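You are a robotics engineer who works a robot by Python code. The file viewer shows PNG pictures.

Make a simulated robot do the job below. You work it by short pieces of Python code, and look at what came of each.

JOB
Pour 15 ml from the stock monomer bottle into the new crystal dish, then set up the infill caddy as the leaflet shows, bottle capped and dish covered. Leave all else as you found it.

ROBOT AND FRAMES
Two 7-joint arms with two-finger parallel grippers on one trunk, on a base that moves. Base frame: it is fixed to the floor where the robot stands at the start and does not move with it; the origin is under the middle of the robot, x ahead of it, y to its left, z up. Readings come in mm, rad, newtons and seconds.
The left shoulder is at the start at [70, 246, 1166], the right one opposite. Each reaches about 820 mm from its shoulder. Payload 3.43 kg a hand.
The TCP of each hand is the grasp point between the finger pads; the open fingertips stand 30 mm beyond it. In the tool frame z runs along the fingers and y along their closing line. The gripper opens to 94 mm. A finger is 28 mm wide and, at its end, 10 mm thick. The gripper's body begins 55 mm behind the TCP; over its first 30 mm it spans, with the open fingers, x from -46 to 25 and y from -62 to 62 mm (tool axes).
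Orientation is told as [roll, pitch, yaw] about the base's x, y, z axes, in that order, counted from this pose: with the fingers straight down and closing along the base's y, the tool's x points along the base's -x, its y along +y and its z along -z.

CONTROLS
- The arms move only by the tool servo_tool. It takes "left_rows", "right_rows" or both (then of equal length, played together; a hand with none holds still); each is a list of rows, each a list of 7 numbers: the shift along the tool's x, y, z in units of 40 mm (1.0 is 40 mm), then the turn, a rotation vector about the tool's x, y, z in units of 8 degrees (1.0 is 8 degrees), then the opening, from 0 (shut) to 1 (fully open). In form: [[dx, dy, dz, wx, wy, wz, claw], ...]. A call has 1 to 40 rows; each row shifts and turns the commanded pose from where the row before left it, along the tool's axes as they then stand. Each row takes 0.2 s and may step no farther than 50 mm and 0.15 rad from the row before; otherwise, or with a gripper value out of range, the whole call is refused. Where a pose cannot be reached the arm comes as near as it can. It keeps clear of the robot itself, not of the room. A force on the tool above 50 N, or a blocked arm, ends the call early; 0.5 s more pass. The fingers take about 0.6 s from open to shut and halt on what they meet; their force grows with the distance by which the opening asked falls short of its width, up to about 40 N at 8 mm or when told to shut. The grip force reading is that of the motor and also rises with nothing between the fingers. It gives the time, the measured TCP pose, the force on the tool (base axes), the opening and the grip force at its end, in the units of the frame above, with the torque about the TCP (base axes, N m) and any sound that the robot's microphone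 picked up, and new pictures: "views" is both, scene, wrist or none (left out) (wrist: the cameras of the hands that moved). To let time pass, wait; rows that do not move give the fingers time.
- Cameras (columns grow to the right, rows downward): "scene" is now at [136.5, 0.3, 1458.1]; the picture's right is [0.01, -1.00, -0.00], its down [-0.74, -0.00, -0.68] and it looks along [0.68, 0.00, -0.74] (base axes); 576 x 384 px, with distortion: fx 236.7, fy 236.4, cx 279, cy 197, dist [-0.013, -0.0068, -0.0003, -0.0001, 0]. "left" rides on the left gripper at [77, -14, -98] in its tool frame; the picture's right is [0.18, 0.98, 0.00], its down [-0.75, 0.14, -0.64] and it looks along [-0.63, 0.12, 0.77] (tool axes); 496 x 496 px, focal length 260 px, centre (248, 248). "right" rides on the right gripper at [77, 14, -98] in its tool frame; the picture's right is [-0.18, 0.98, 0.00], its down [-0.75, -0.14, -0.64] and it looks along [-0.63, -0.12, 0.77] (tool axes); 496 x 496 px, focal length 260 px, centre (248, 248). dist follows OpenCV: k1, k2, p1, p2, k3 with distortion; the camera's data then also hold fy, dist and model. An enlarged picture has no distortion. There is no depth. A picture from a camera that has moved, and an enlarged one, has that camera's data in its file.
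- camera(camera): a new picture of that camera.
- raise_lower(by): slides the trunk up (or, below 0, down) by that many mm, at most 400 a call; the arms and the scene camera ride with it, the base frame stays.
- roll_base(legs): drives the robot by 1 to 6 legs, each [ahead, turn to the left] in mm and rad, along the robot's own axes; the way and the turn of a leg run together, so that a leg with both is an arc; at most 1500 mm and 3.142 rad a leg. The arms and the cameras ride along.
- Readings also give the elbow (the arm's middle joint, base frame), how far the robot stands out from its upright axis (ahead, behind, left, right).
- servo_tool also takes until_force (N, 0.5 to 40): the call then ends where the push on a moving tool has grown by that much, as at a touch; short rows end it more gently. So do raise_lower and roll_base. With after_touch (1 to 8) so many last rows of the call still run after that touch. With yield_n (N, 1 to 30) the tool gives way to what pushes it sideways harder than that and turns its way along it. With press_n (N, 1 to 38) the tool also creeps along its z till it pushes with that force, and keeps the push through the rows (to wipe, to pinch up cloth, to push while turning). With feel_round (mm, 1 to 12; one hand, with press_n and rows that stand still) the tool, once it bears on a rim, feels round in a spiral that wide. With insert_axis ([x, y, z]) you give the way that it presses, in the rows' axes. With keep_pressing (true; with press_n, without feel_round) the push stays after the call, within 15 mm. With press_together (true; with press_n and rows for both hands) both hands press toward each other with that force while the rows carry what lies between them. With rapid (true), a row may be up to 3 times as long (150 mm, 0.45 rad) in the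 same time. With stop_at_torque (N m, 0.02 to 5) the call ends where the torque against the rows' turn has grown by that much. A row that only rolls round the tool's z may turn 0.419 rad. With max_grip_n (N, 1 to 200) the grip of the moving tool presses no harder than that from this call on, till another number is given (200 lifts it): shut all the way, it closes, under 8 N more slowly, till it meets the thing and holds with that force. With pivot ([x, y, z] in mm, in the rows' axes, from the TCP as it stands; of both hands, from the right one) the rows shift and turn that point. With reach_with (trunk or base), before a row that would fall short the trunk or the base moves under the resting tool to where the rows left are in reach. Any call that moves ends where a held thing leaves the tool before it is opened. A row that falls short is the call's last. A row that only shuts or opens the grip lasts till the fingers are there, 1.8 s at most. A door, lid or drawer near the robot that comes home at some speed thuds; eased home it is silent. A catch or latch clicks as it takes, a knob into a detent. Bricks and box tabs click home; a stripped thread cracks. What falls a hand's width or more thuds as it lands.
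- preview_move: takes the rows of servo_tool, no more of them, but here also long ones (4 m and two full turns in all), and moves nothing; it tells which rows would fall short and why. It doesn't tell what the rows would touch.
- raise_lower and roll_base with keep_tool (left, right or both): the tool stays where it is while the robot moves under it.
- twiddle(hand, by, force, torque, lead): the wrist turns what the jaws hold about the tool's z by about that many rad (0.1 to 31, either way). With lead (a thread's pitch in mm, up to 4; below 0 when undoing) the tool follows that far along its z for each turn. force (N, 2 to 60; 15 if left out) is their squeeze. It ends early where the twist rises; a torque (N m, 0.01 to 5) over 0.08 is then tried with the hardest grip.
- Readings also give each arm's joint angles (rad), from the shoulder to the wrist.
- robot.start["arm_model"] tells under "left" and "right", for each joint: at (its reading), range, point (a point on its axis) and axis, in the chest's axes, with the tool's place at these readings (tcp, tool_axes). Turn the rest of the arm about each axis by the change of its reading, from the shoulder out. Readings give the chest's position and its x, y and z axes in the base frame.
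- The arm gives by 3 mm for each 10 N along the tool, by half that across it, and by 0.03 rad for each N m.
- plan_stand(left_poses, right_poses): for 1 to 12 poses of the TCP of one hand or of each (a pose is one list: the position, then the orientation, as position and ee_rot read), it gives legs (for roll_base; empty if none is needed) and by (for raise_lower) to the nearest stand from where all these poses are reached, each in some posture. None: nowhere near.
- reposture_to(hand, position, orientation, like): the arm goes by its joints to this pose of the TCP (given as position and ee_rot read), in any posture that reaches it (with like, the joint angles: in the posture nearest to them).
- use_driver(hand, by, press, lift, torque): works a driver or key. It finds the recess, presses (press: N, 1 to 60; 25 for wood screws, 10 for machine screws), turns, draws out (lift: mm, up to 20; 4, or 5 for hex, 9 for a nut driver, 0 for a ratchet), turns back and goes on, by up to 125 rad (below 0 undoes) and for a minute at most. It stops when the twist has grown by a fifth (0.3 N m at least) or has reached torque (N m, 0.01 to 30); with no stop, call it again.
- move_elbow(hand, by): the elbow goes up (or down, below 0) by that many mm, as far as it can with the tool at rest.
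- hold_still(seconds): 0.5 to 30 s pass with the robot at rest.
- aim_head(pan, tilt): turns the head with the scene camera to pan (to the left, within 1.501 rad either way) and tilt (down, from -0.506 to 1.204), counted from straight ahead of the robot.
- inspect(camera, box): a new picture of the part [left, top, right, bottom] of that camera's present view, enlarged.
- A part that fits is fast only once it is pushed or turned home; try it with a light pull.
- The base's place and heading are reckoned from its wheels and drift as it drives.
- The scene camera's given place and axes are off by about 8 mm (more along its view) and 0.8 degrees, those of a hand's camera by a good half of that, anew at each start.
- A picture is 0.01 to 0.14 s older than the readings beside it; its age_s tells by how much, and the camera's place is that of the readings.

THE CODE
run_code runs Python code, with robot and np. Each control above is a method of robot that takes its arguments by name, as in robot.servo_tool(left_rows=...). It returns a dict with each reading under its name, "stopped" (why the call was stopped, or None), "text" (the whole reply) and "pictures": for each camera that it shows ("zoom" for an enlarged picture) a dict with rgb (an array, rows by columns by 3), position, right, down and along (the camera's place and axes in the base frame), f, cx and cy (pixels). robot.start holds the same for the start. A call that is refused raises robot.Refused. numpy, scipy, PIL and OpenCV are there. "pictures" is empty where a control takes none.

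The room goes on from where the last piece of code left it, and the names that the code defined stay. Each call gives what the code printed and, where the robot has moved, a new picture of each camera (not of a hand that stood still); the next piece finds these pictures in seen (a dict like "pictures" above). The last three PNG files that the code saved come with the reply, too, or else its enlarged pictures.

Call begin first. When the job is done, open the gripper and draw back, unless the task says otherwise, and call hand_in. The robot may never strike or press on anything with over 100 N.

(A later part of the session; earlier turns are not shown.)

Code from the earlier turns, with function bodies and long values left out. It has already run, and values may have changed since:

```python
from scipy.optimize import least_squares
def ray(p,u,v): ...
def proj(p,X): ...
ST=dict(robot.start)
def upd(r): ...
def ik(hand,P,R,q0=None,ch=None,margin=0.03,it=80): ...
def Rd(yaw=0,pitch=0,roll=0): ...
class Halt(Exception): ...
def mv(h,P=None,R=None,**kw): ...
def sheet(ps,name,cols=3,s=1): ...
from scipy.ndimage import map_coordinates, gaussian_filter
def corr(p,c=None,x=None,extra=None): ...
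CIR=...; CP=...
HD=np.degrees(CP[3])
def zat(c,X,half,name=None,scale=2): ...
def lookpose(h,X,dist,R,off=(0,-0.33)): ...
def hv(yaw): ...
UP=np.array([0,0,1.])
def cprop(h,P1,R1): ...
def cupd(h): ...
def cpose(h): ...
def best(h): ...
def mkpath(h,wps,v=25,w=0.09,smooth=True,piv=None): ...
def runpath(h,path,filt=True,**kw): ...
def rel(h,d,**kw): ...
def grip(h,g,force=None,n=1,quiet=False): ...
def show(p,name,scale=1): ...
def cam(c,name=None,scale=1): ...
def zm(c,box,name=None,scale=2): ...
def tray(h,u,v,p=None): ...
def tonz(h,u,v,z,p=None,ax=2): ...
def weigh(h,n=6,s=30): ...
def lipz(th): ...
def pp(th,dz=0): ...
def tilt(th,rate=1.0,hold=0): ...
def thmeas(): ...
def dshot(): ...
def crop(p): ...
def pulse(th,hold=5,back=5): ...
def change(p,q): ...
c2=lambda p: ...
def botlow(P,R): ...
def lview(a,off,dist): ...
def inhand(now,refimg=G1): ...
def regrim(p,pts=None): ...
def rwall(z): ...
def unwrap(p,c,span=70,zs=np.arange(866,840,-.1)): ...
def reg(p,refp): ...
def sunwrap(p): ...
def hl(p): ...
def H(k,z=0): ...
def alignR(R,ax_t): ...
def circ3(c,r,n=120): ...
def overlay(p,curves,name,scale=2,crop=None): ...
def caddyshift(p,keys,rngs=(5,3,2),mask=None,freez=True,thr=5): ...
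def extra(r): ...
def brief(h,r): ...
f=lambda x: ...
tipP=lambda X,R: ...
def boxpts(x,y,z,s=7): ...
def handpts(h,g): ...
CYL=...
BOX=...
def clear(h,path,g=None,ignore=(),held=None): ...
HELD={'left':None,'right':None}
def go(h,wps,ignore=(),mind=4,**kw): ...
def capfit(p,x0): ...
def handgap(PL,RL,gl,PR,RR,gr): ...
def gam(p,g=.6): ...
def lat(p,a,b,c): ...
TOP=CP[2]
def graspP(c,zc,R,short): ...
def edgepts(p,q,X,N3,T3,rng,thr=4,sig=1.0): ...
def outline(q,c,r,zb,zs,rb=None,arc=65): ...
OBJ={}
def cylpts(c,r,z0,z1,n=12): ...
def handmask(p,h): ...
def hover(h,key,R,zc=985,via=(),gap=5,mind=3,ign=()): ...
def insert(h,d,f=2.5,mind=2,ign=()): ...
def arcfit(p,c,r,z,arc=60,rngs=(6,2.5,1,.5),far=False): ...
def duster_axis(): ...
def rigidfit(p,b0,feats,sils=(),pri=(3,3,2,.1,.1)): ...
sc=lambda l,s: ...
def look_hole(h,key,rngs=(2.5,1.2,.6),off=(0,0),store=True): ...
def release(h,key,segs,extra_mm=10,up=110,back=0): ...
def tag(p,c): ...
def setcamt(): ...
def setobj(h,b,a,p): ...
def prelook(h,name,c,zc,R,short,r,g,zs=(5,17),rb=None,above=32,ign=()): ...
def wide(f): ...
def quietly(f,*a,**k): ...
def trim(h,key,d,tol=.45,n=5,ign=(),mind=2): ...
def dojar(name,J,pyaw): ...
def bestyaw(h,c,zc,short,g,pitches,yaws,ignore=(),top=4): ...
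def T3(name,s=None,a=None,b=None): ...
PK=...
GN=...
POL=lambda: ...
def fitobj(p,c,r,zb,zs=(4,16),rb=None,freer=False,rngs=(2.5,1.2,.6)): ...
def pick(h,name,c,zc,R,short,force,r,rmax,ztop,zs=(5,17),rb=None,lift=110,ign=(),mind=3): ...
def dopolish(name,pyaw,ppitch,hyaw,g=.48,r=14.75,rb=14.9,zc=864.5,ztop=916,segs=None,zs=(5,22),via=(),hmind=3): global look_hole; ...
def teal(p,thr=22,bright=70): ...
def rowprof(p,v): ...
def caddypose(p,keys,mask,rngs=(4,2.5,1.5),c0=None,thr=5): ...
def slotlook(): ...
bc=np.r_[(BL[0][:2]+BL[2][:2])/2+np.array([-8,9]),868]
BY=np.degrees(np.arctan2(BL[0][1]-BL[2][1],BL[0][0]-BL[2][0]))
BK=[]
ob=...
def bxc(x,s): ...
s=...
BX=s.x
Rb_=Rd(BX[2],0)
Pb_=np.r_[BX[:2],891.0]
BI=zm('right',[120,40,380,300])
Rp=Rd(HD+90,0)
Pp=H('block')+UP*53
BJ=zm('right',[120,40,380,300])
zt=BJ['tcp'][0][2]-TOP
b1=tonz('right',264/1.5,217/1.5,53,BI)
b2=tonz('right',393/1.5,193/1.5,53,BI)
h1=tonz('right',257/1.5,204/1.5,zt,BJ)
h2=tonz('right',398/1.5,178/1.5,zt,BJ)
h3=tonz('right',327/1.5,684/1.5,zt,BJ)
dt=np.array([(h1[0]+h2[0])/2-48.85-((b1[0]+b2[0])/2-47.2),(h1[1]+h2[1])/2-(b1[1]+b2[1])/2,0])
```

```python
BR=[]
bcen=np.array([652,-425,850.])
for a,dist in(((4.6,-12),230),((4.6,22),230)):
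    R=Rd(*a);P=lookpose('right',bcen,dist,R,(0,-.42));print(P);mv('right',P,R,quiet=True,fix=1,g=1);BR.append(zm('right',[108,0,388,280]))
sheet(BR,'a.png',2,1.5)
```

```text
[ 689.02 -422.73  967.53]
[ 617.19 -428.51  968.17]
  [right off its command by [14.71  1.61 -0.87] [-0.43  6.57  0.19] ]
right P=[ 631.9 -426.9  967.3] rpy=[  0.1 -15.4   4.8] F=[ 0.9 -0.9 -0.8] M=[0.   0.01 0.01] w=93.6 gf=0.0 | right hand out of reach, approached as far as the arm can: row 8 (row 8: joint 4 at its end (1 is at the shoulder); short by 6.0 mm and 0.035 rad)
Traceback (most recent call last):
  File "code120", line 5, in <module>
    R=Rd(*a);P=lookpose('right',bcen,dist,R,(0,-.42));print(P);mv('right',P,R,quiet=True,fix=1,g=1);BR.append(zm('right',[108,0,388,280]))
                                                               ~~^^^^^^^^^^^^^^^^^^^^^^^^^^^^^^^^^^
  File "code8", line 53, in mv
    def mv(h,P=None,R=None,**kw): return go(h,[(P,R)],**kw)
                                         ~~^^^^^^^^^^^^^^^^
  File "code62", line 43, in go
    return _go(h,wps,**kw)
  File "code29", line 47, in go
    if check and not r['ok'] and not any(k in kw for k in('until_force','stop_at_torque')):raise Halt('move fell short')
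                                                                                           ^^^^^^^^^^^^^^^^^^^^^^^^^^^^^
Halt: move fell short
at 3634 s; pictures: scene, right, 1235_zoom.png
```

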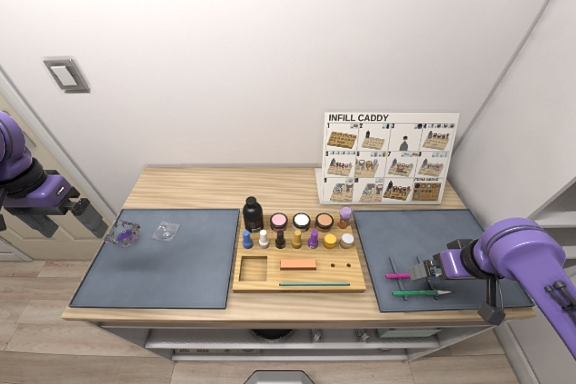

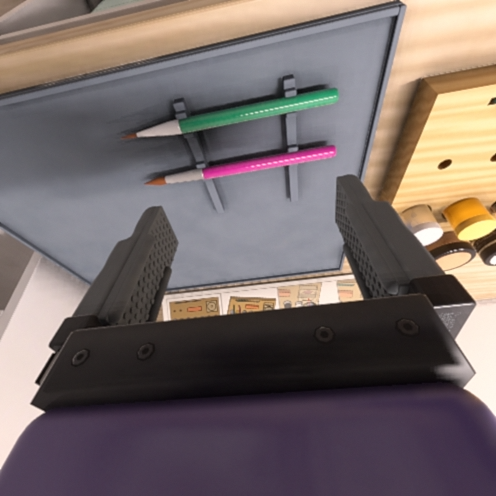

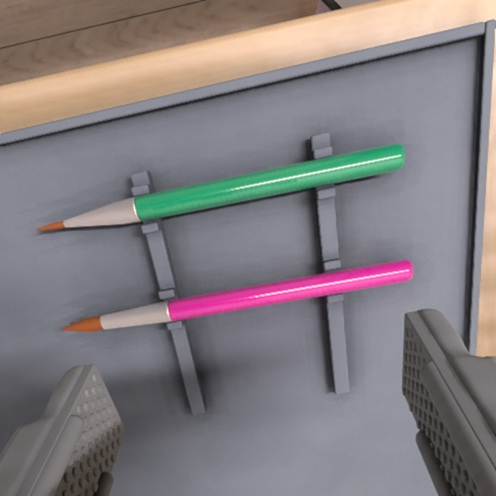

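```python
BR.append(zm('right',[108,0,388,280]))
def score(p,col):
    im=p['rgb'].astype(float);s=im.sum(2)+60
    if col=='pink':return (np.minimum(im[...,0],im[...,2]*1.35)-im[...,1])/s
    return (im[...,1]-np.maximum(im[...,0],im[...,2]*.85))/s
def sides(p,col,A,B,r0,n=24,rng=3.0):
    "silhouette points of a cylinder whose axis runs about from A to B"
    q=corr(p);S=gaussian_filter(score(p,col),.7);out=[];a=(B-A)/np.linalg.norm(B-A);H_,W_=S.shape
    for t in np.linspace(0,1,n):
        C_=A+(B-A)*t;m=np.cross(a,C_-q['position']);m/=np.linalg.norm(m);ss=np.arange(-r0-rng,r0+rng,.05)
        uv=proj(q,C_+np.outer(ss,m))
        if uv.min()<1 or uv[:,0].max()>W_-1 or uv[:,1].max()>H_-1:continue
        I=map_coordinates(S,[uv[:,1]-.5,uv[:,0]-.5],order=1);hi=np.percentile(I,80)
        if hi<.08:continue
        lo=min(I[0],I[-1]);th=(hi+max(lo,-.05))/2;i=np.where(I>th)[0]
        if i[0]==0 or i[-1]==len(ss)-1 or abs((i[-1]-i[0])*.025-r0)>1.0:continue
        out+=[(uv[i[0]],-1),(uv[i[-1]],1)]
    return out
def fitcyl(views,col,A,B,r0,prior=.02,rngs=(4,2)):
    A=np.array(A,float);B=np.array(B,float);a=(B-A)/np.linalg.norm(B-A);e1=np.cross(a,[0,0,1.] if abs(a[2])<.9 else [1.,0,0]);e1/=np.linalg.norm(e1);e2=np.cross(a,e1);x=np.r_[0,0,0,0,r0].astype(float)
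    ends=lambda x:(A+x[0]*e1+x[1]*e2,B+x[2]*e1+x[3]*e2)
    for rng in rngs:
        ob=[(ray(corr(p),*uv),sg) for p in views for uv,sg in sides(p,col,*ends(x),r0,rng=rng)]
        def f(y):
            A_,B_=ends(y);aa=B_-A_;out=[]
            for (o,d),sg in ob:
                m=np.cross(aa,d);m/=np.linalg.norm(m);out.append((o-A_)@m-sg*y[4])
            return np.r_[out,y[:4]*prior,(y[4]-r0)*.02]
        s=least_squares(f,x,loss='cauchy',f_scale=.2);x=s.x
    print(col,*ends(x),'r',x[4].round(2),len(ob),np.median(np.abs(s.fun)).round(3));return ends(x),x[4]
BRU={}
for col,L_ in(('pink',PK),('green',GN)):
    e=L_[2].copy();f_=L_[1].copy();e[2]=f_[2]=849.5;a=(f_-e)/np.linalg.norm(f_-e)
    (A,B),r_=fitcyl(BR,col,e+a*5,f_-a*5,4.8);BRU[col]=dict(A=A,a=(B-A)/np.linalg.norm(B-A),r=r_)
def online(p,u,v,A,a):
    o,d=ray(corr(p),u,v);t=np.linalg.lstsq(np.c_[a,-d],o-A,rcond=None)[0];return t[0]
for col,pts in(('pink',[(413.5,270),(168,311),(63,330)]),('green',[(404.5,157),(135,210),(37,231)])):
    b=BRU[col];ts=[online(BR[0],u,v,b['A'],b['a']) for u,v in pts];b['E']=b['A']+b['a']*ts[0];b['L']=ts[2]-ts[0];b['F']=ts[1]-ts[0];print(col,b['E'],b['a'],b['F'],b['L'],np.degrees(np.arctan2(b['a'][1],b['a'][0])))
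print('rests at',[online(BR[0],u,v,BRU['pink']['E'],BRU['pink']['a']) for u,v in[(334,296),(175,325)]])
```

```text
pink [ 669.75 -356.34  851.46] [ 678.41 -461.97  851.44] r 4.73 96 0.111
green [ 624.25 -363.09  851.15] [ 632.81 -468.76  851.55] r 4.74 96 0.091
pink [ 669.31 -350.89  851.46] [ 0.08 -1.   -0.  ] 117.20713309434252 172.55157770173017 -85.31257740431246
green [ 623.83 -357.86  851.13] [ 0.08 -1.    0.  ] 117.03615774937273 164.2006807920305 -85.36657156587164
rests at [np.float64(36.9156765327888), np.float64(115.12850072195842)]
at 3634 s; pictures: 1238_zoom.png
```

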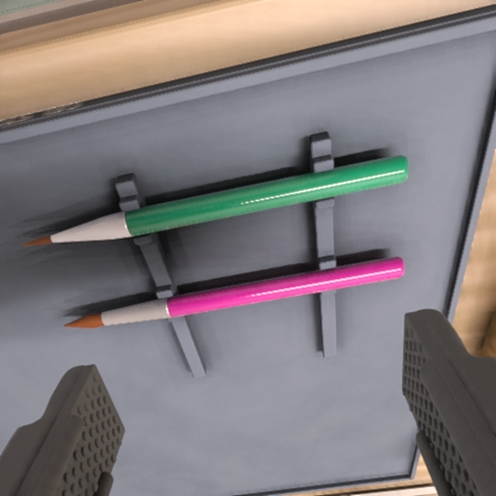

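```python
def brushpick(col,other=None):
    b=BRU[col];yw=np.degrees(np.arctan2(b['a'][1],b['a'][0]));R=Rd(yw,-40);G=b['E']+b['a']*66;G[2]=851.0;P=G-R[:,2]*(30-3.0)
    go('right',[([700,-450,1010],Rd(-40,-10)),(P+UP*80,R)],quiet=True,g=.26)
    mv('right',P+UP*12,R,v=12,quiet=True,fix=1,ignore=('brushes',))
    r=rel('right',[0,0,-15],v=1,until_force=2,smooth=False,ignore=('brushes','mats','counter'),quiet=True)
    print('stopped at',best('right')[0][2]-P[2])
    if r['stopped']:
        if best('right')[0][2]-P[2]>2:raise Halt('touched early')
        rel('right',[0,0,.8],v=1,quiet=True,ignore=('brushes','mats','counter'))
    p0=zm('right',[148,20,348,220]);P0,R0_=p0['tcp']
    (A,B),r_=fitcyl([p0],col,b['E']+b['a']*5,b['E']+b['a']*45,4.75,prior=.3)
    grip('right',0,15,n=3)
    p1=zm('right',[148,20,348,220]);P1,R1=p1['tcp']
    e=R1.T@(b['E']-P1);e[1]=0;a=R1.T@b['a'];a[1]=0;a/=np.linalg.norm(a);OBJ['right']=dict(name=col,bt=e,ax=a,r=4.75,L=b['L'])
    HELD['right']=np.vstack([e+np.outer(np.linspace(0,b['L'],20),a)+o for o in([0,5,0],[0,-5,0],np.cross(a,[0,5,0]),np.cross(a,[0,-5,0]))])
    ig=('brushes','mats','counter');rel('right',[0,0,8],v=2,quiet=True,ignore=ig,mind=-9);upd(robot.hold_still(seconds=1.5));print(brief('right',ST))
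    p2=zm('right',[148,20,348,220]);sheet([p0,p1,p2],'a.png',3,.9);print(e,a)
    return p0,p1,p2
PB=brushpick('pink')
```

```text
right P=[ 676.7 -433.2  871. ] rpy=[ -0.1  40.  -85.4] F=[0.7 0.2 1.1] M=[ 0.   -0.02  0.  ] w=25.2 gf=0.2 STOP stopped in row 15 (right hand): the force on the tool changed by as much as was asked
stopped at -0.6831999642124629
pink [ 668.9  -355.94  837.09] [ 673.74 -395.68  851.51] r 4.95 48 0.054
right P=[ 677.2 -432.7  870.5] rpy=[ -0.1  40.  -85.4] F=[-0.09  0.21  0.  ] M=[0.03 0.01 0.01] w=8.9 gf=17.7
right P=[ 676.9 -433.6  879.1] rpy=[ -0.1  40.  -85.4] F=[-0.05 -0.04 -0.34] M=[ 0.   -0.01  0.01] w=8.9 gf=17.9
[50.94  0.   67.43] [-0.77  0.   -0.64]
at 3651 s; pictures: scene, right, a.png
```

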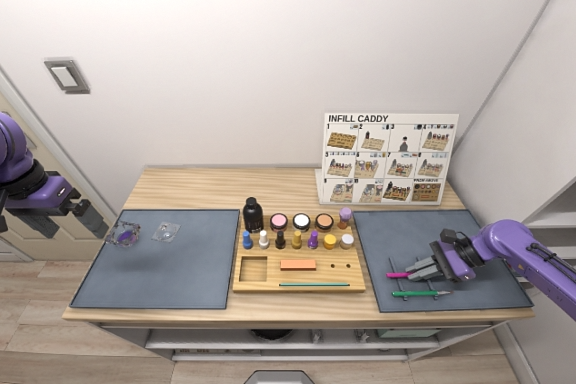

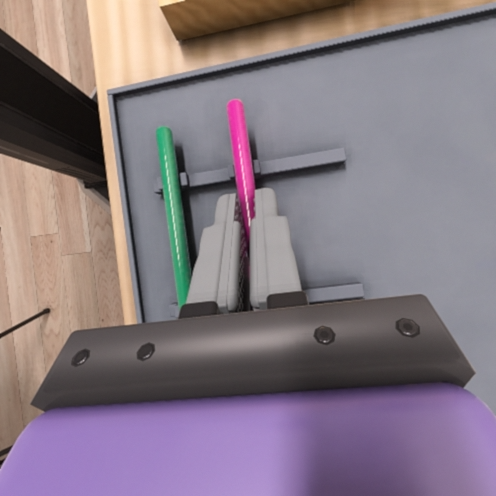

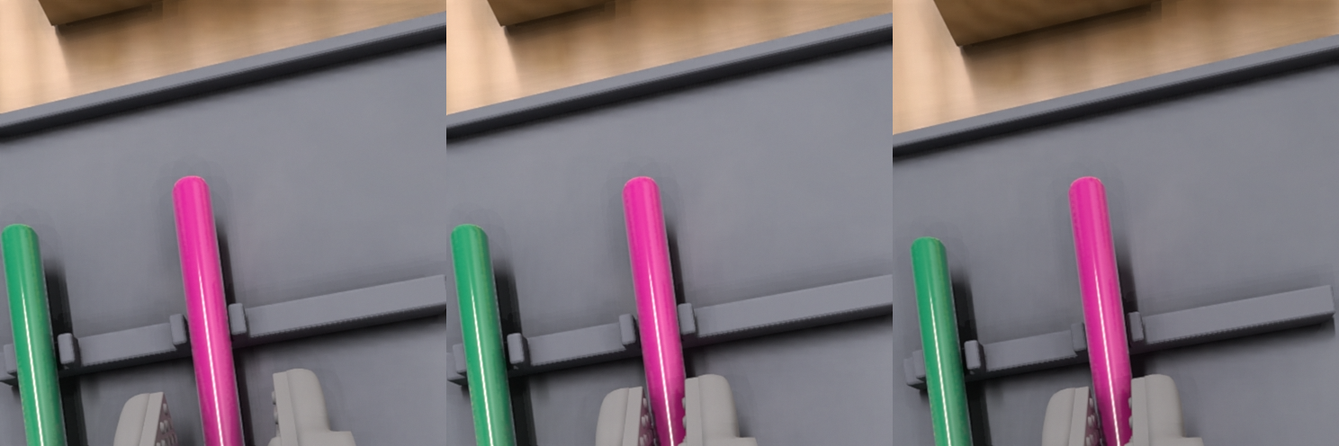

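```python
def brushhover(col):
    o=OBJ['right'];rel('right',[0,0,130],v=12,quiet=True,mind=0)
    R2=alignR(Rd(66,50),o['ax']);P2=H(col+'brush')-R2@o['bt']
    go('right',[([680,-430,1040],Rd(-40,-5)),([690,-400,1040],Rd(30,25)),([690,-350,1030],R2),(P2+UP*80,R2)],v=14,w=.07,quiet=True)
    mv('right',P2+UP*25,R2,v=12,quiet=True);mv('right',P2+UP*7,R2,v=5,fix=1,ignore=('caddy',))
def holereg(p,key,guess=np.zeros(3)):
    hc,pts=arcfit(p,H(key)+guess,CIR[key][2]+.2,TOP+guess[2],arc=85,rngs=(3.5,1.5,.7));q=dict(p);q['position']=np.array(p['position'])-(hc-H(key));return q,hc-H(key)
def brushlook(col,name='a.png'):
    o=OBJ['right'];key=col+'brush';P,R=best('right');b=P+R@o['bt'];a=R@o['ax']
    pw=zat('right',b+UP*17,36);ps=zat('scene',b+UP*15,36)
    pw,sw=holereg(pw,key);ps,ss_=holereg(ps,key)
    (A,B),r_=fitcyl([pw,ps],col,b+a*4,b+a*42,4.75,rngs=(3.5,2))
    ax=(B-A)/np.linalg.norm(B-A);b1=A-ax*4;d=H(key)[:2]-b1[:2]
    print('hole seen',sw,ss_,'needed shift',d,'lean deg',np.degrees(ax[:2]))
    if name:
        ln=b1+np.outer(np.linspace(0,45,16),ax);ims=[overlay(p,[ln,circ3(H(key),5.6,30)],None,1) for p in(pw,ps)];sheet(ims,name,2,1.2)
    return d,ax,b1
brushhover('pink');d,ax,b1=brushlook('pink')
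```

```text
right P=[ 680.5 -229.2  946.6] rpy=[ -0.2 -50.1  65.9] F=[ 0.  -0.6 -0.7] M=[0.01 0.03 0.03] w=8.9 gf=17.4
pink [ 684.89 -216.42  868.21] [ 669.68 -243.23  906.15] r 3.3 44 0.072
hole seen [0.41 0.28 0.  ] [-0.15 -0.12  0.  ] needed shift [2.09 2.52] lean deg [-17.83 -31.42]
at 3674 s; pictures: scene, right, a.png
```

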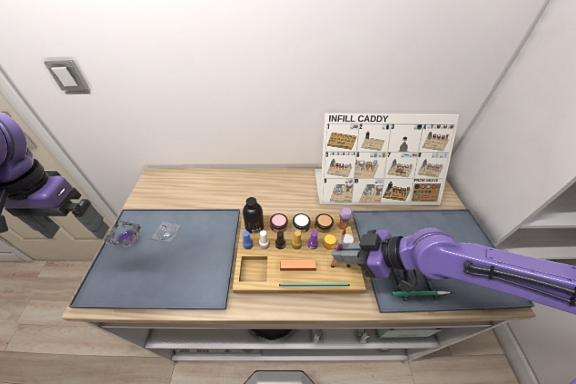

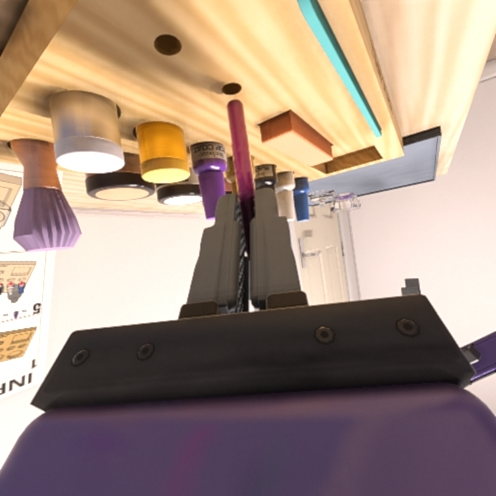

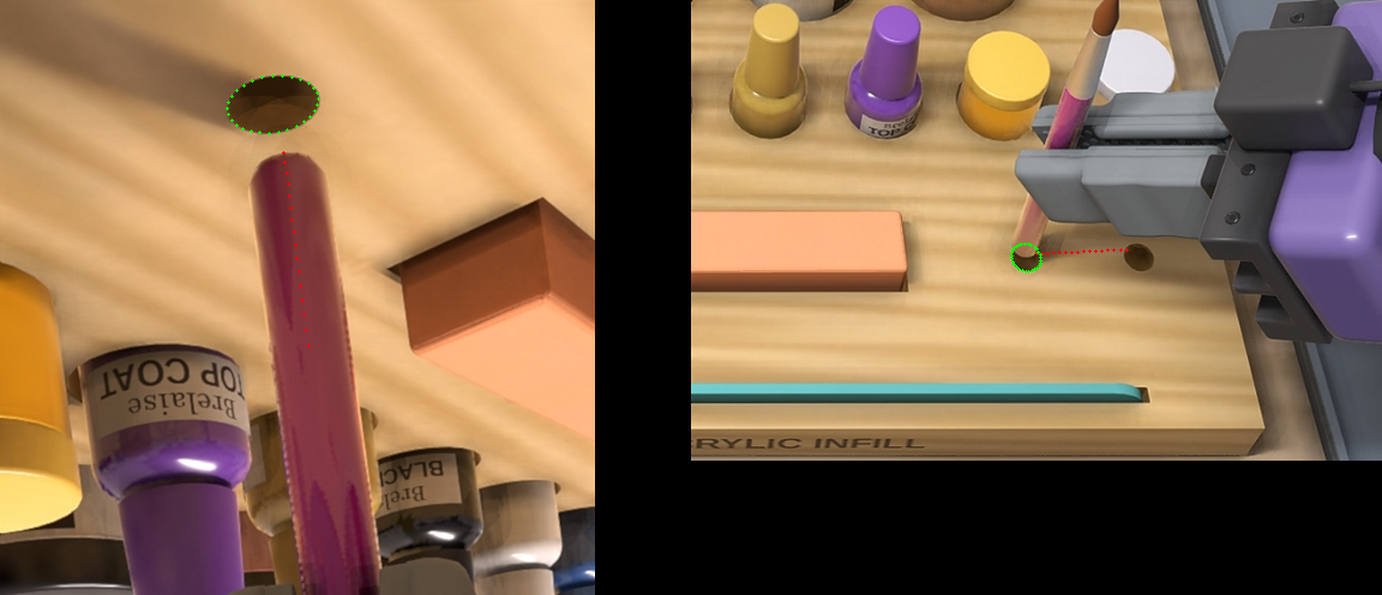

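```python
def latfit(p,b,a,hs,r=4.75,R_=3.5,tilt=2.5):
    q=corr(p);m=np.cross(a,b-q['position']);m/=np.linalg.norm(m);ss=np.arange(-r-R_-6,r+R_+6,.05);im=np.sqrt(p['rgb'].astype(float)*255)
    sc=p['f']/((b-q['position'])@q['along']);w=max(2,int(.9/sc/.05));Gs=[];chs=[gaussian_filter(im[...,c],.7) for c in range(3)]
    for h_ in hs:
        uv=proj(q,b+a*h_+np.outer(ss,m));G=0
        for ch in chs:
            I=map_coordinates(ch,[uv[:,1]-.5,uv[:,0]-.5],order=3,mode='nearest');G=G+(np.roll(I,-w)-np.roll(I,w))**2
        Gs.append(np.sqrt(np.sqrt(G)))
    o0=np.arange(-R_,R_,.05);best_=(-1,0,0)
    for t in np.arange(-tilt,tilt+.01,.1):
        tot=0
        for h_,G in zip(hs,Gs):
            c=o0+np.tan(np.radians(t))*h_;tot=tot+np.interp(c-r,ss,G)+np.interp(c+r,ss,G)
        i=tot.argmax()
        if tot[i]>best_[0]:best_=(tot[i],o0[i],t)
    _,o_,t=best_;pts=np.array([b+a*h_+m*(o_+np.tan(np.radians(t))*h_+sg*r) for h_ in hs for sg in(-1,1)])
    return m,o_,t,pts
def brushlook(col,name='a.png'):
    o=OBJ['right'];key=col+'brush';P,R=best('right');b=P+R@o['bt'];a=R@o['ax']
    pw=zat('right',b+UP*17,36);ps=zat('scene',b+UP*25,36)
    pw,sw=holereg(pw,key);ps,ss_=holereg(ps,key)
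    m1,o1,t1,p1=latfit(pw,b,a,np.linspace(5,42,14));m2,o2,t2,p2=latfit(ps,b,a,np.r_[np.linspace(5,26,8),np.linspace(96,114,6)])
    M=np.array([m1[:2],m2[:2]]);off=np.linalg.solve(M,[o1,o2]);lean=np.degrees(a[:2])+np.linalg.solve(M,[t1,t2]);d=H(key)[:2]-b[:2]-off
    print('needed shift',d,'lean deg',lean,'height',round(b[2]-TOP,1))
    if name:sheet([overlay(pw,[p1,circ3(H(key),5.6,30)],None,1),overlay(ps,[p2,circ3(H(key),5.6,16)],None,2,(200,60,440,308))],name,2,1.2)
    return d,lean
d,lean=brushlook('pink')
```

```text
needed shift [-0.68 -2.13] lean deg [-0.35  0.27] height 6.8
at 3674 s; pictures: a.png
```

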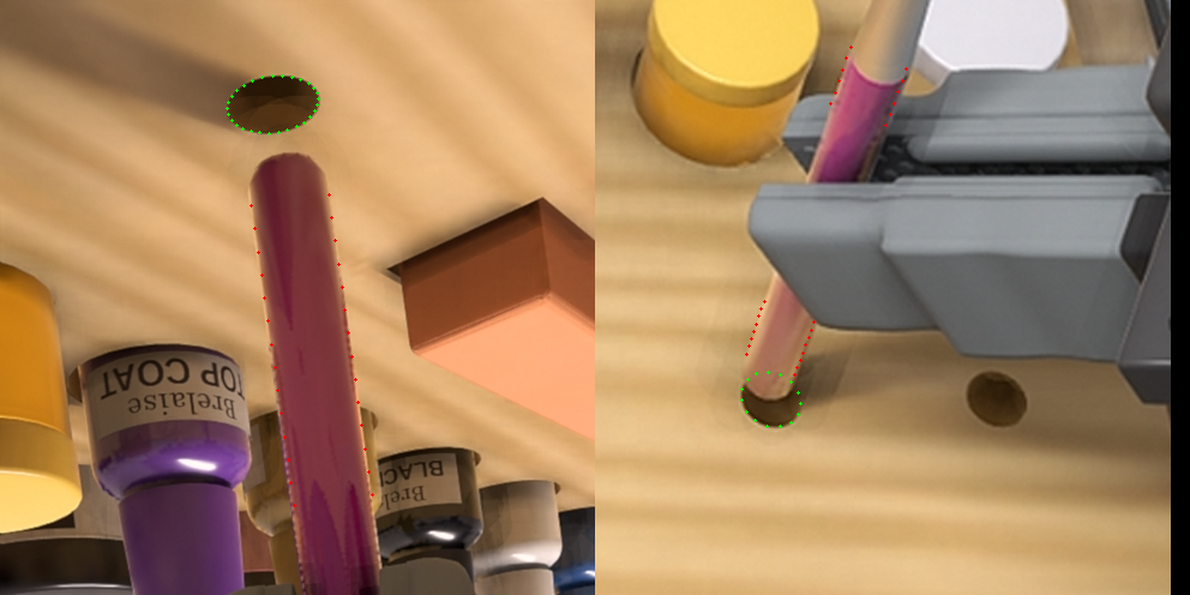

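```python
_lf=latfit
def latfit(p,b,a,hs,r=4.55,R_=3.5,tilt=2.0):return _lf(p,b,a,hs,r,R_,tilt)
def brushtrim(col,d,n=6):
    for i in range(n):
        rel('right',np.r_[d*.85,-2.5 if i==0 else 0],v=1.2,quiet=True,ignore=('caddy',));d,lean=brushlook(col)
        if np.linalg.norm(d)<.35:break
    return d,lean
d,lean=brushlook('pink');d,lean=brushtrim('pink',d)
```

```text
needed shift [-0.41 -1.27] lean deg [-0.19  0.74] height 6.8
needed shift [0.22 0.13] lean deg [-0.19  0.74] height 5.1
at 3676 s; pictures: scene, a.png
```

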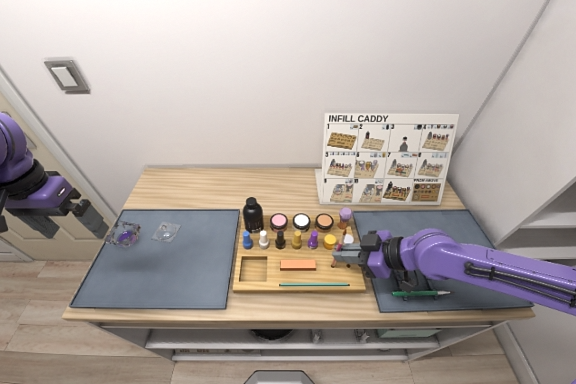

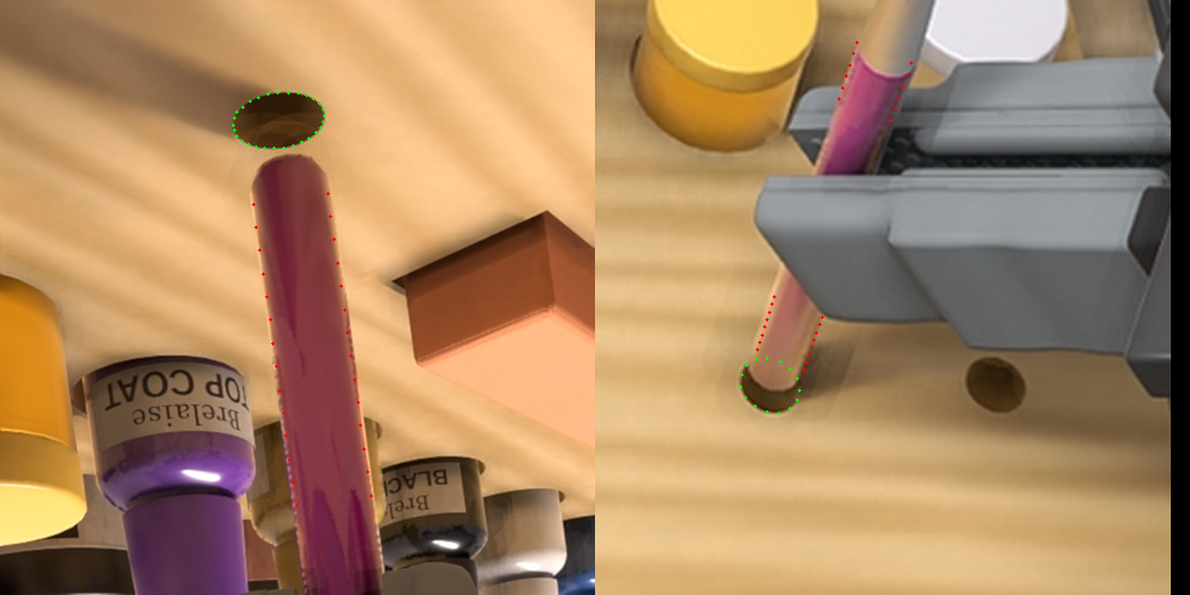

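```python
def brushin():
    o=OBJ['right'];zb=lambda:(best('right')[0]+best('right')[1]@o['bt'])[2]
    r=rel('right',[0,0,832-zb()],v=1,until_force=2,smooth=False,ignore=('caddy','mats','counter'));print('butt at',round(zb(),1))
    upd(robot.hold_still(seconds=1));print(brief('right',ST))
    b=H(o['name']+'brush');sheet([zat('right',b+UP*17,36),zat('scene',b+UP*25,36)],'a.png',2,.9);return zb()
zb=brushin()
```

```text
right P=[ 678.1 -231.1  919.3] rpy=[ -0.3 -50.2  65.8] F=[1.2 0.5 0.8] M=[ 0.03 -0.04  0.  ] w=8.9 gf=17.3 STOP stopped in row 28 (right hand): the force on the tool changed by as much as was asked
butt at 837.0
right P=[ 678.1 -231.1  919.3] rpy=[ -0.2 -50.2  65.8] F=[ 0.02 -0.23  0.7 ] M=[ 0.01 -0.04  0.01] w=8.9 gf=18.2
at 3683 s; pictures: scene, right, a.png
```

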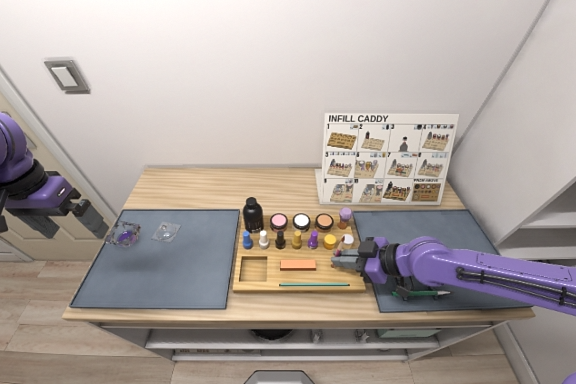

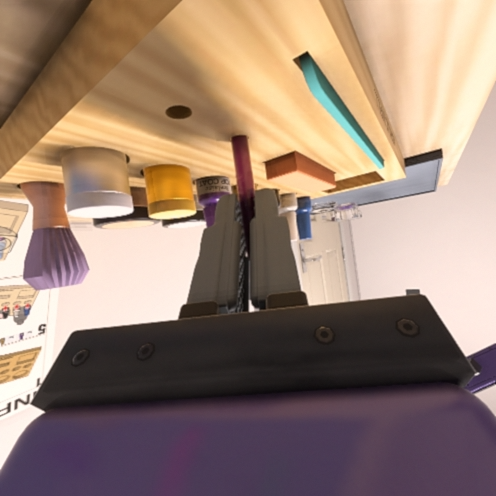

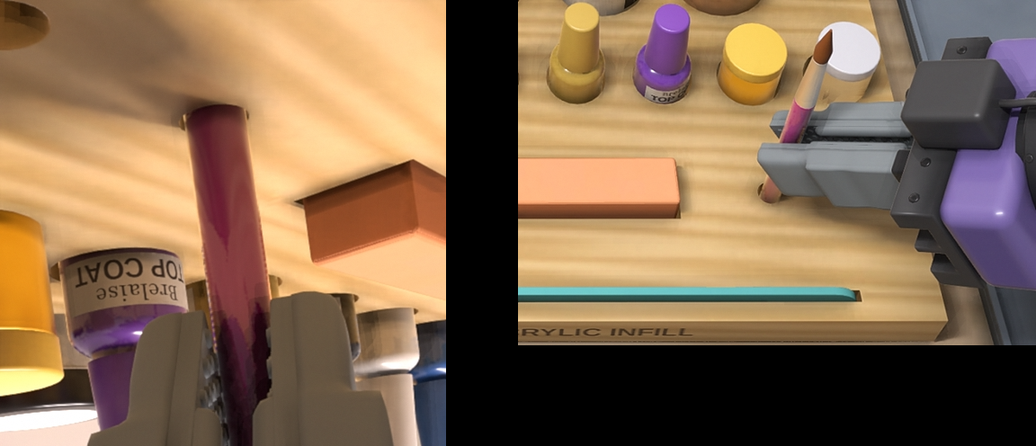

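```python
def brushrelease(col):
    grip('right',.24,n=3,quiet=True);HELD['right']=None
    rel('right',-hv(66)*45+UP*10,v=7,quiet=True,mind=0);c=H(col+'brush');CYL[col+'brush']=[(c[0],c[1],12,930),(c[0],c[1],20,1014)]
    rel('right',-hv(66)*70+UP*70,v=16,quiet=True,mind=0)
brushrelease('pink')
mv('right',[700,-430,1010],Rd(20,20),quiet=True)
PB=brushpick('green')
```

```text
right P=[ 631.3 -440.   870. ] rpy=[ -0.1  39.9 -85.4] F=[-0.7  0.1  1. ] M=[ 0.01 -0.02 -0.01] w=24.7 gf=0.1 STOP stopped in row 15 (right hand): the force on the tool changed by as much as was asked
stopped at -1.6831999642124629
green [ 623.25 -362.97  839.51] [ 627.74 -402.69  851.36] r 4.83 48 0.035
right P=[ 631.  -440.7  871. ] rpy=[ -0.2  39.9 -85.5] F=[0.16 0.13 0.25] M=[ 0.02  0.01 -0.03] w=8.7 gf=18.4
right P=[ 630.4 -441.4  878.9] rpy=[ -0.2  39.9 -85.5] F=[ 0.2  -0.17 -0.07] M=[-0.03  0.03  0.01] w=8.7 gf=18.4
[51.22  0.   68.05] [-0.76  0.   -0.64]
at 3710 s; pictures: scene, right, a.png
```

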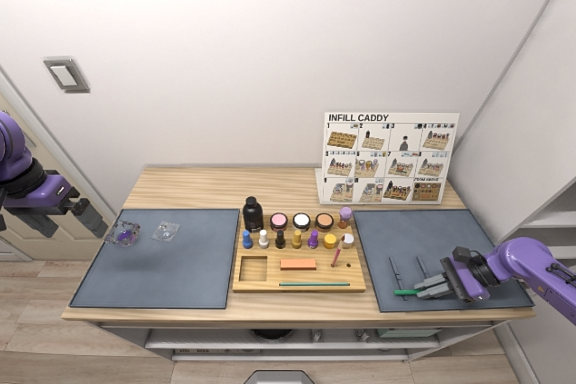

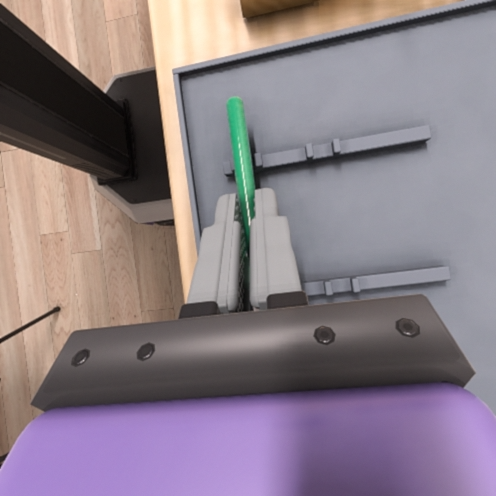

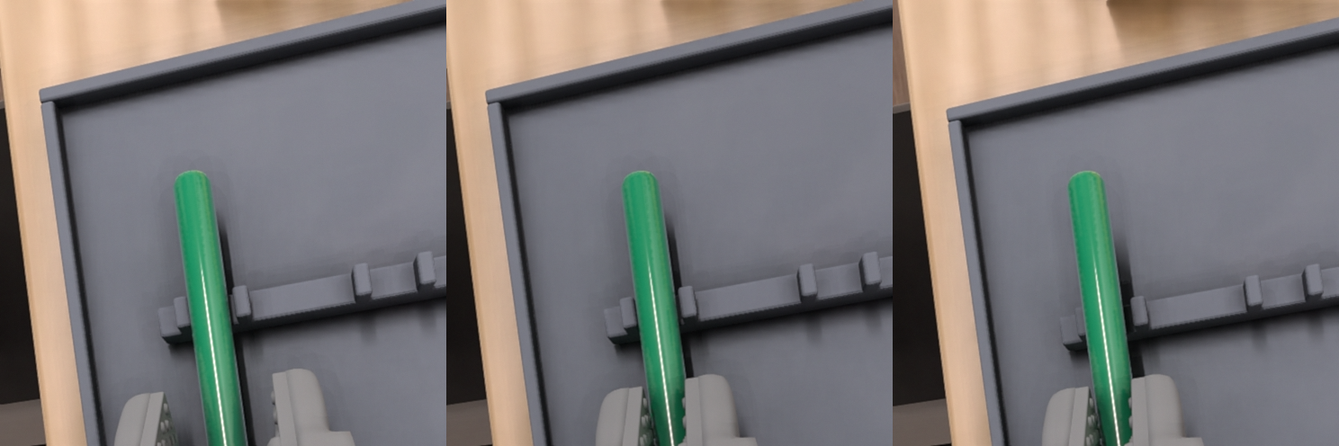

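```python
brushhover('green');d,lean=brushlook('green')
assert np.linalg.norm(d)<3.4
d,lean=brushtrim('green',d)
```

```text
right P=[ 682.6 -271.8  947.6] rpy=[  0.3 -50.2  65.7] F=[ 0.  -0.7  0. ] M=[-0.01  0.03 -0.01] w=8.7 gf=17.8
needed shift [ 1.42 -0.58] lean deg [ 1.12 -0.17] height 7.3
needed shift [ 0.46 -0.82] lean deg [ 1.07 -0.13] height 4.7
needed shift [-0.02 -0.45] lean deg [ 1.07 -0.18] height 4.4
needed shift [0.12 1.11] lean deg [ 0.99 -0.08] height 4.3
needed shift [-0.31 -0.07] lean deg [ 1.   -0.08] height 4.5
at 3735 s; pictures: scene, right, a.png
```

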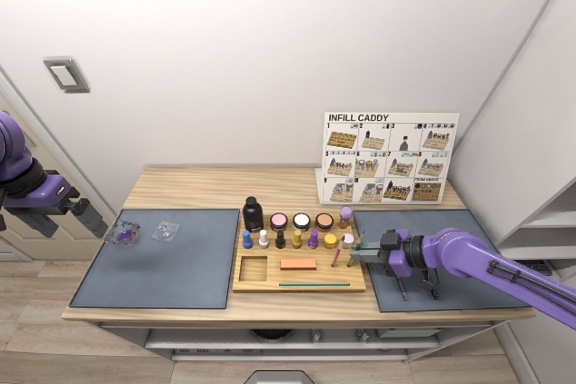

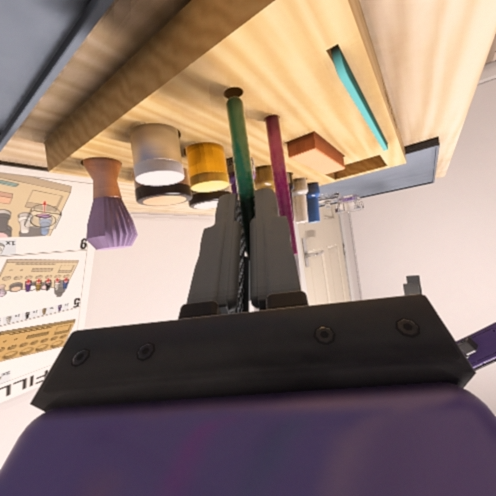

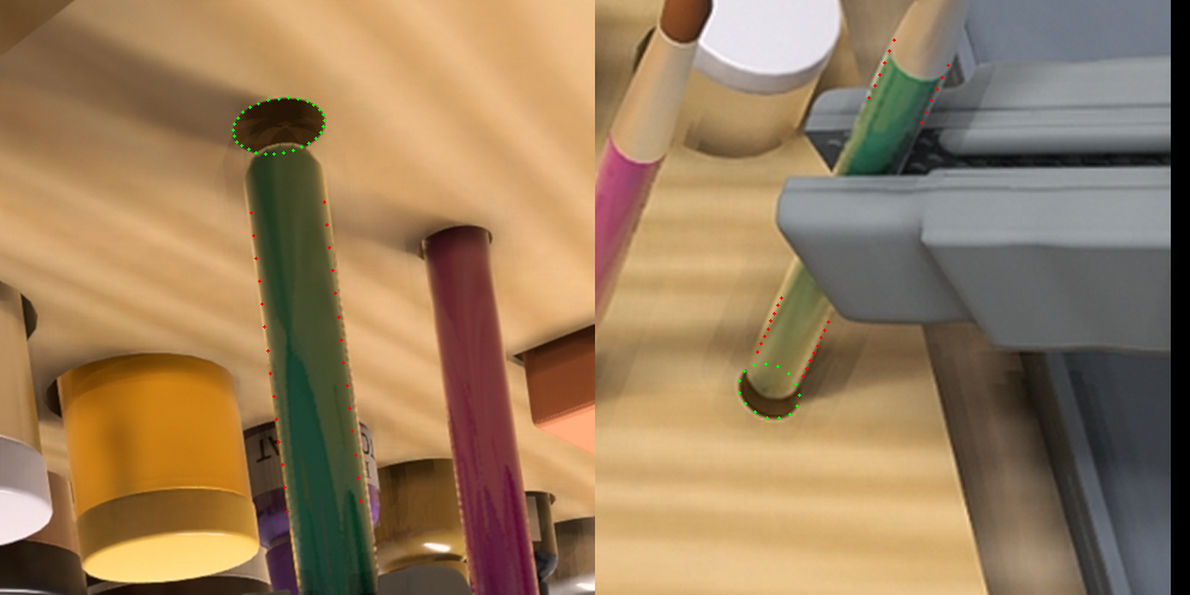

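```python
zb=brushin()
print(zb)
```

```text
right P=[ 683.3 -273.5  920.4] rpy=[  0.1 -49.7  65.9] F=[0.5 0.8 0.3] M=[-0.01 -0.02  0.  ] w=8.7 gf=18.3 STOP stopped in row 28 (right hand): the force on the tool changed by as much as was asked
butt at 837.3
right P=[ 683.3 -273.6  920.4] rpy=[  0.2 -49.9  65.8] F=[-0.14  1.55  0.21] M=[0.18 0.   0.02] w=8.7 gf=19.1
837.3849307086255
at 3742 s; pictures: scene, right, a.png
```

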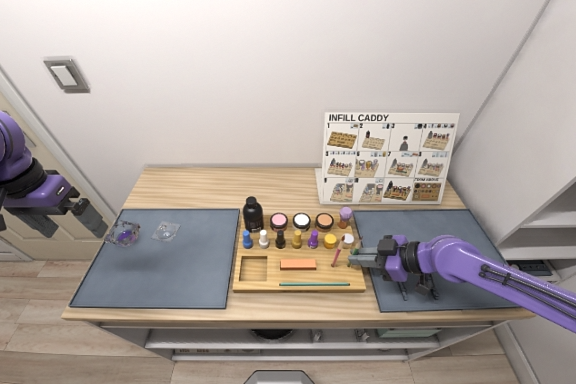

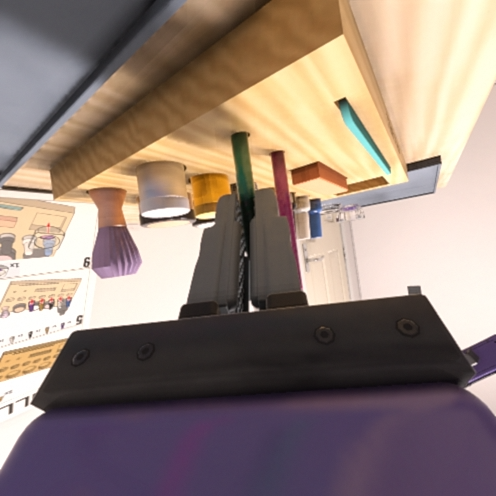

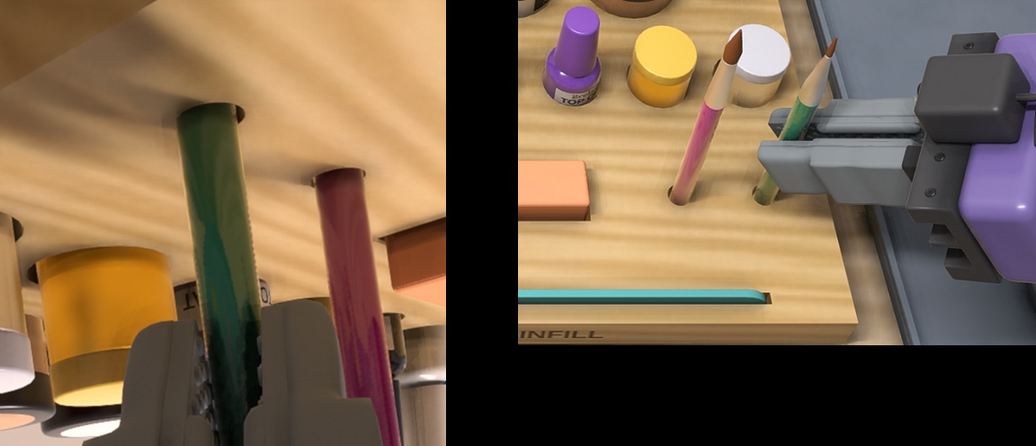

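```python
brushrelease('green')
print(brief('right',ST))
```

```text
right P=[ 637.2 -379.8 1000.8] rpy=[  0.1 -49.8  65.8] F=[-0.08  0.12 -0.14] M=[-0.01 -0.01  0.  ] w=22.7 gf=0.1
at 3748 s; pictures: scene, right
```

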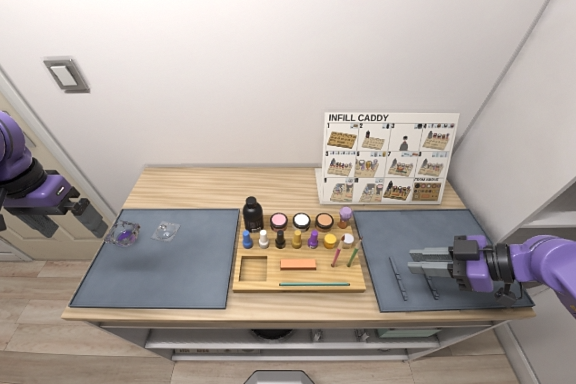

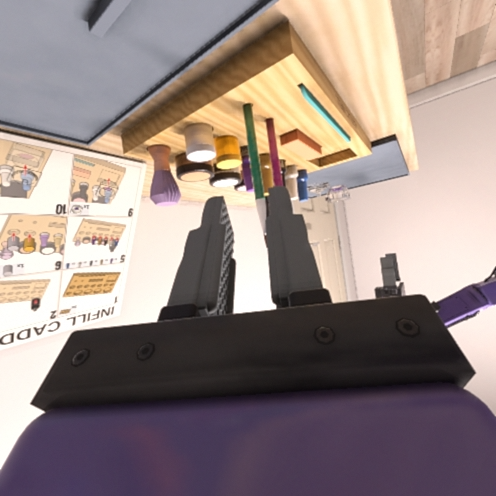

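```python
r=rel('right',[-10,-60,80],v=20,quiet=True)
r=mv('right',[630,-480,1100],Rd(HD,0),v=20)
a=zm('scene',[320,108,462,208],'a.png',2)
b=zm('scene',[322,172,390,206],'b.png',2)
c=zm('scene',[380,172,448,206],'c.png',2)
```

```text
right P=[ 629.5 -479.5 1100.2] rpy=[-0.1 -0.3  3.7] F=[-0.6 -0.1  0.1] M=[ 0.   -0.02 -0.02] w=22.7 gf=0.1
at 3755 s; pictures: scene, right, a.png, b.png, c.png
```

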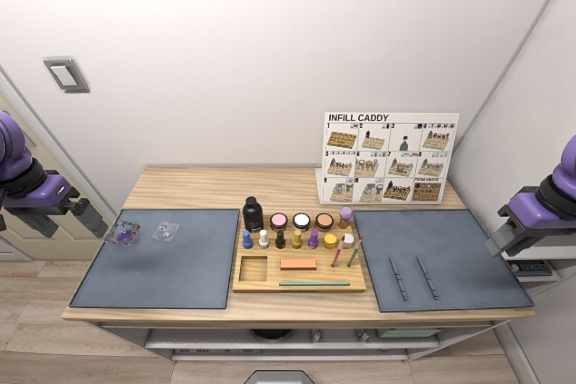

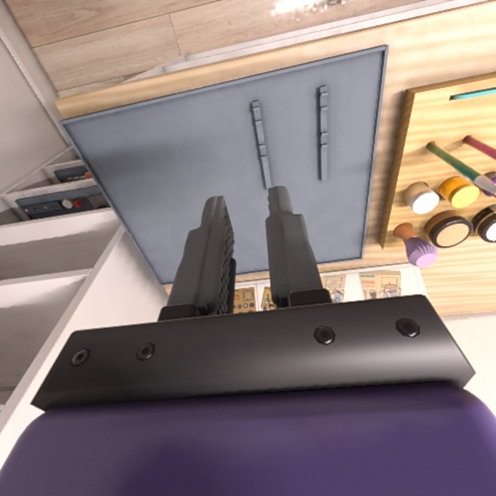

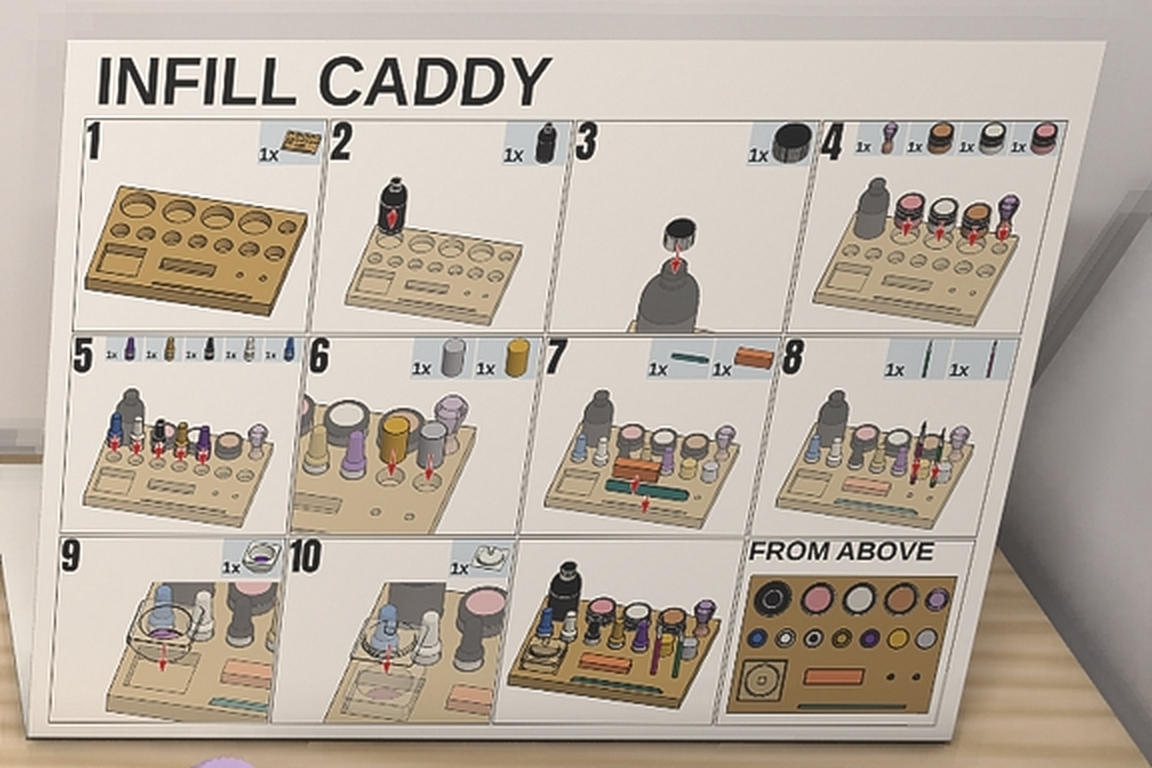

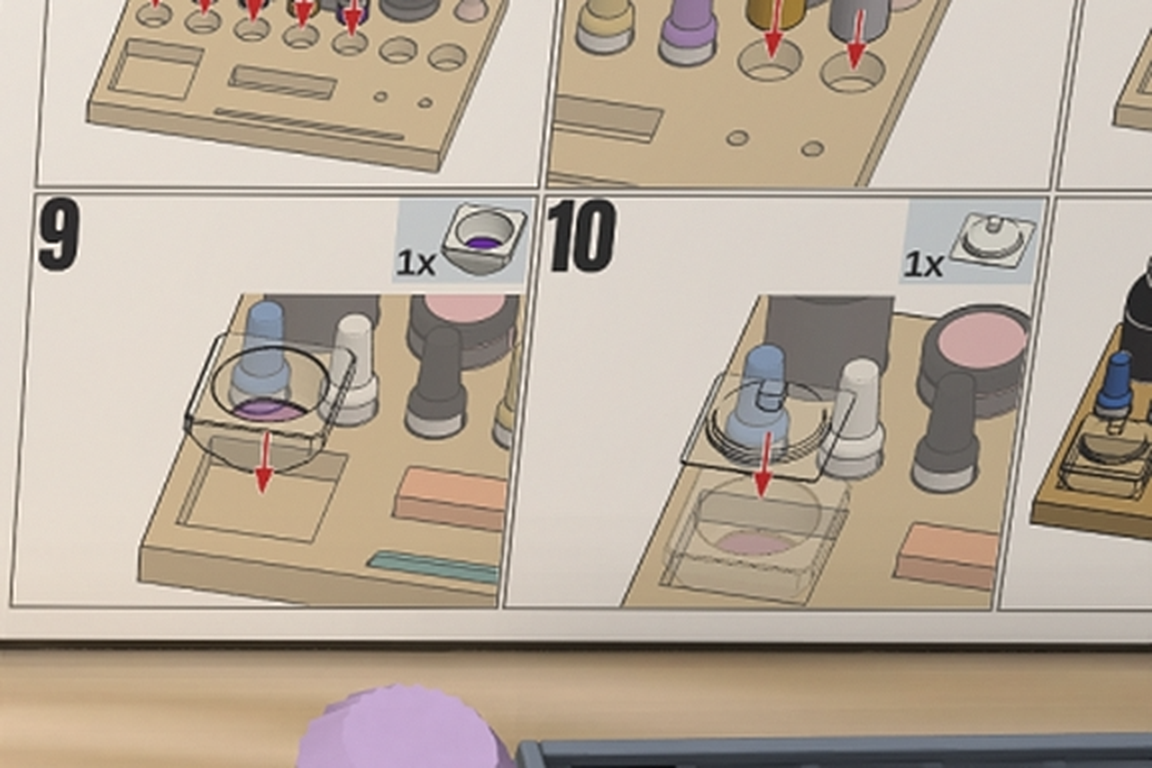

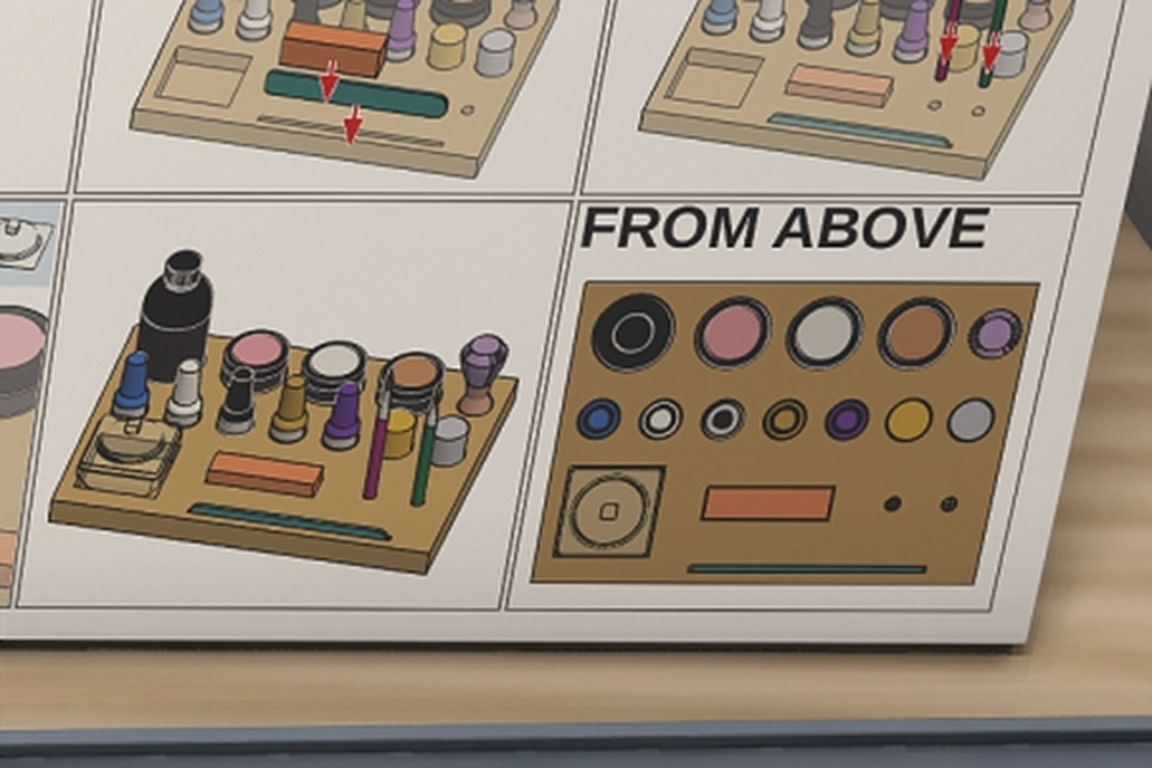

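```python
DC=np.array([743.5,403.5,870.])
R=Rd(-6.6,25)
P=lookpose('left',DC,215,R,(0,-0.42));print(P,ik('left',P,R)[1:3])
mv('left',P,R,v=20)
d1=zat('left',DC,65,'a.png',2)
s1=zat('scene',np.array([760,350,860.]),70,'b.png',2)
```

```text
[708.74 406.22 975.66] (np.float64(0.01864556550335972), np.float64(7.320536502202502e-05))
left P=[707.9 406.2 975.3] rpy=[ -0.1 -25.   -6.6] F=[0.3 0.3 0.2] M=[-0.03  0.    0.  ] w=93.9 gf=0.0
at 3758 s; pictures: scene, left, a.png, b.png
```

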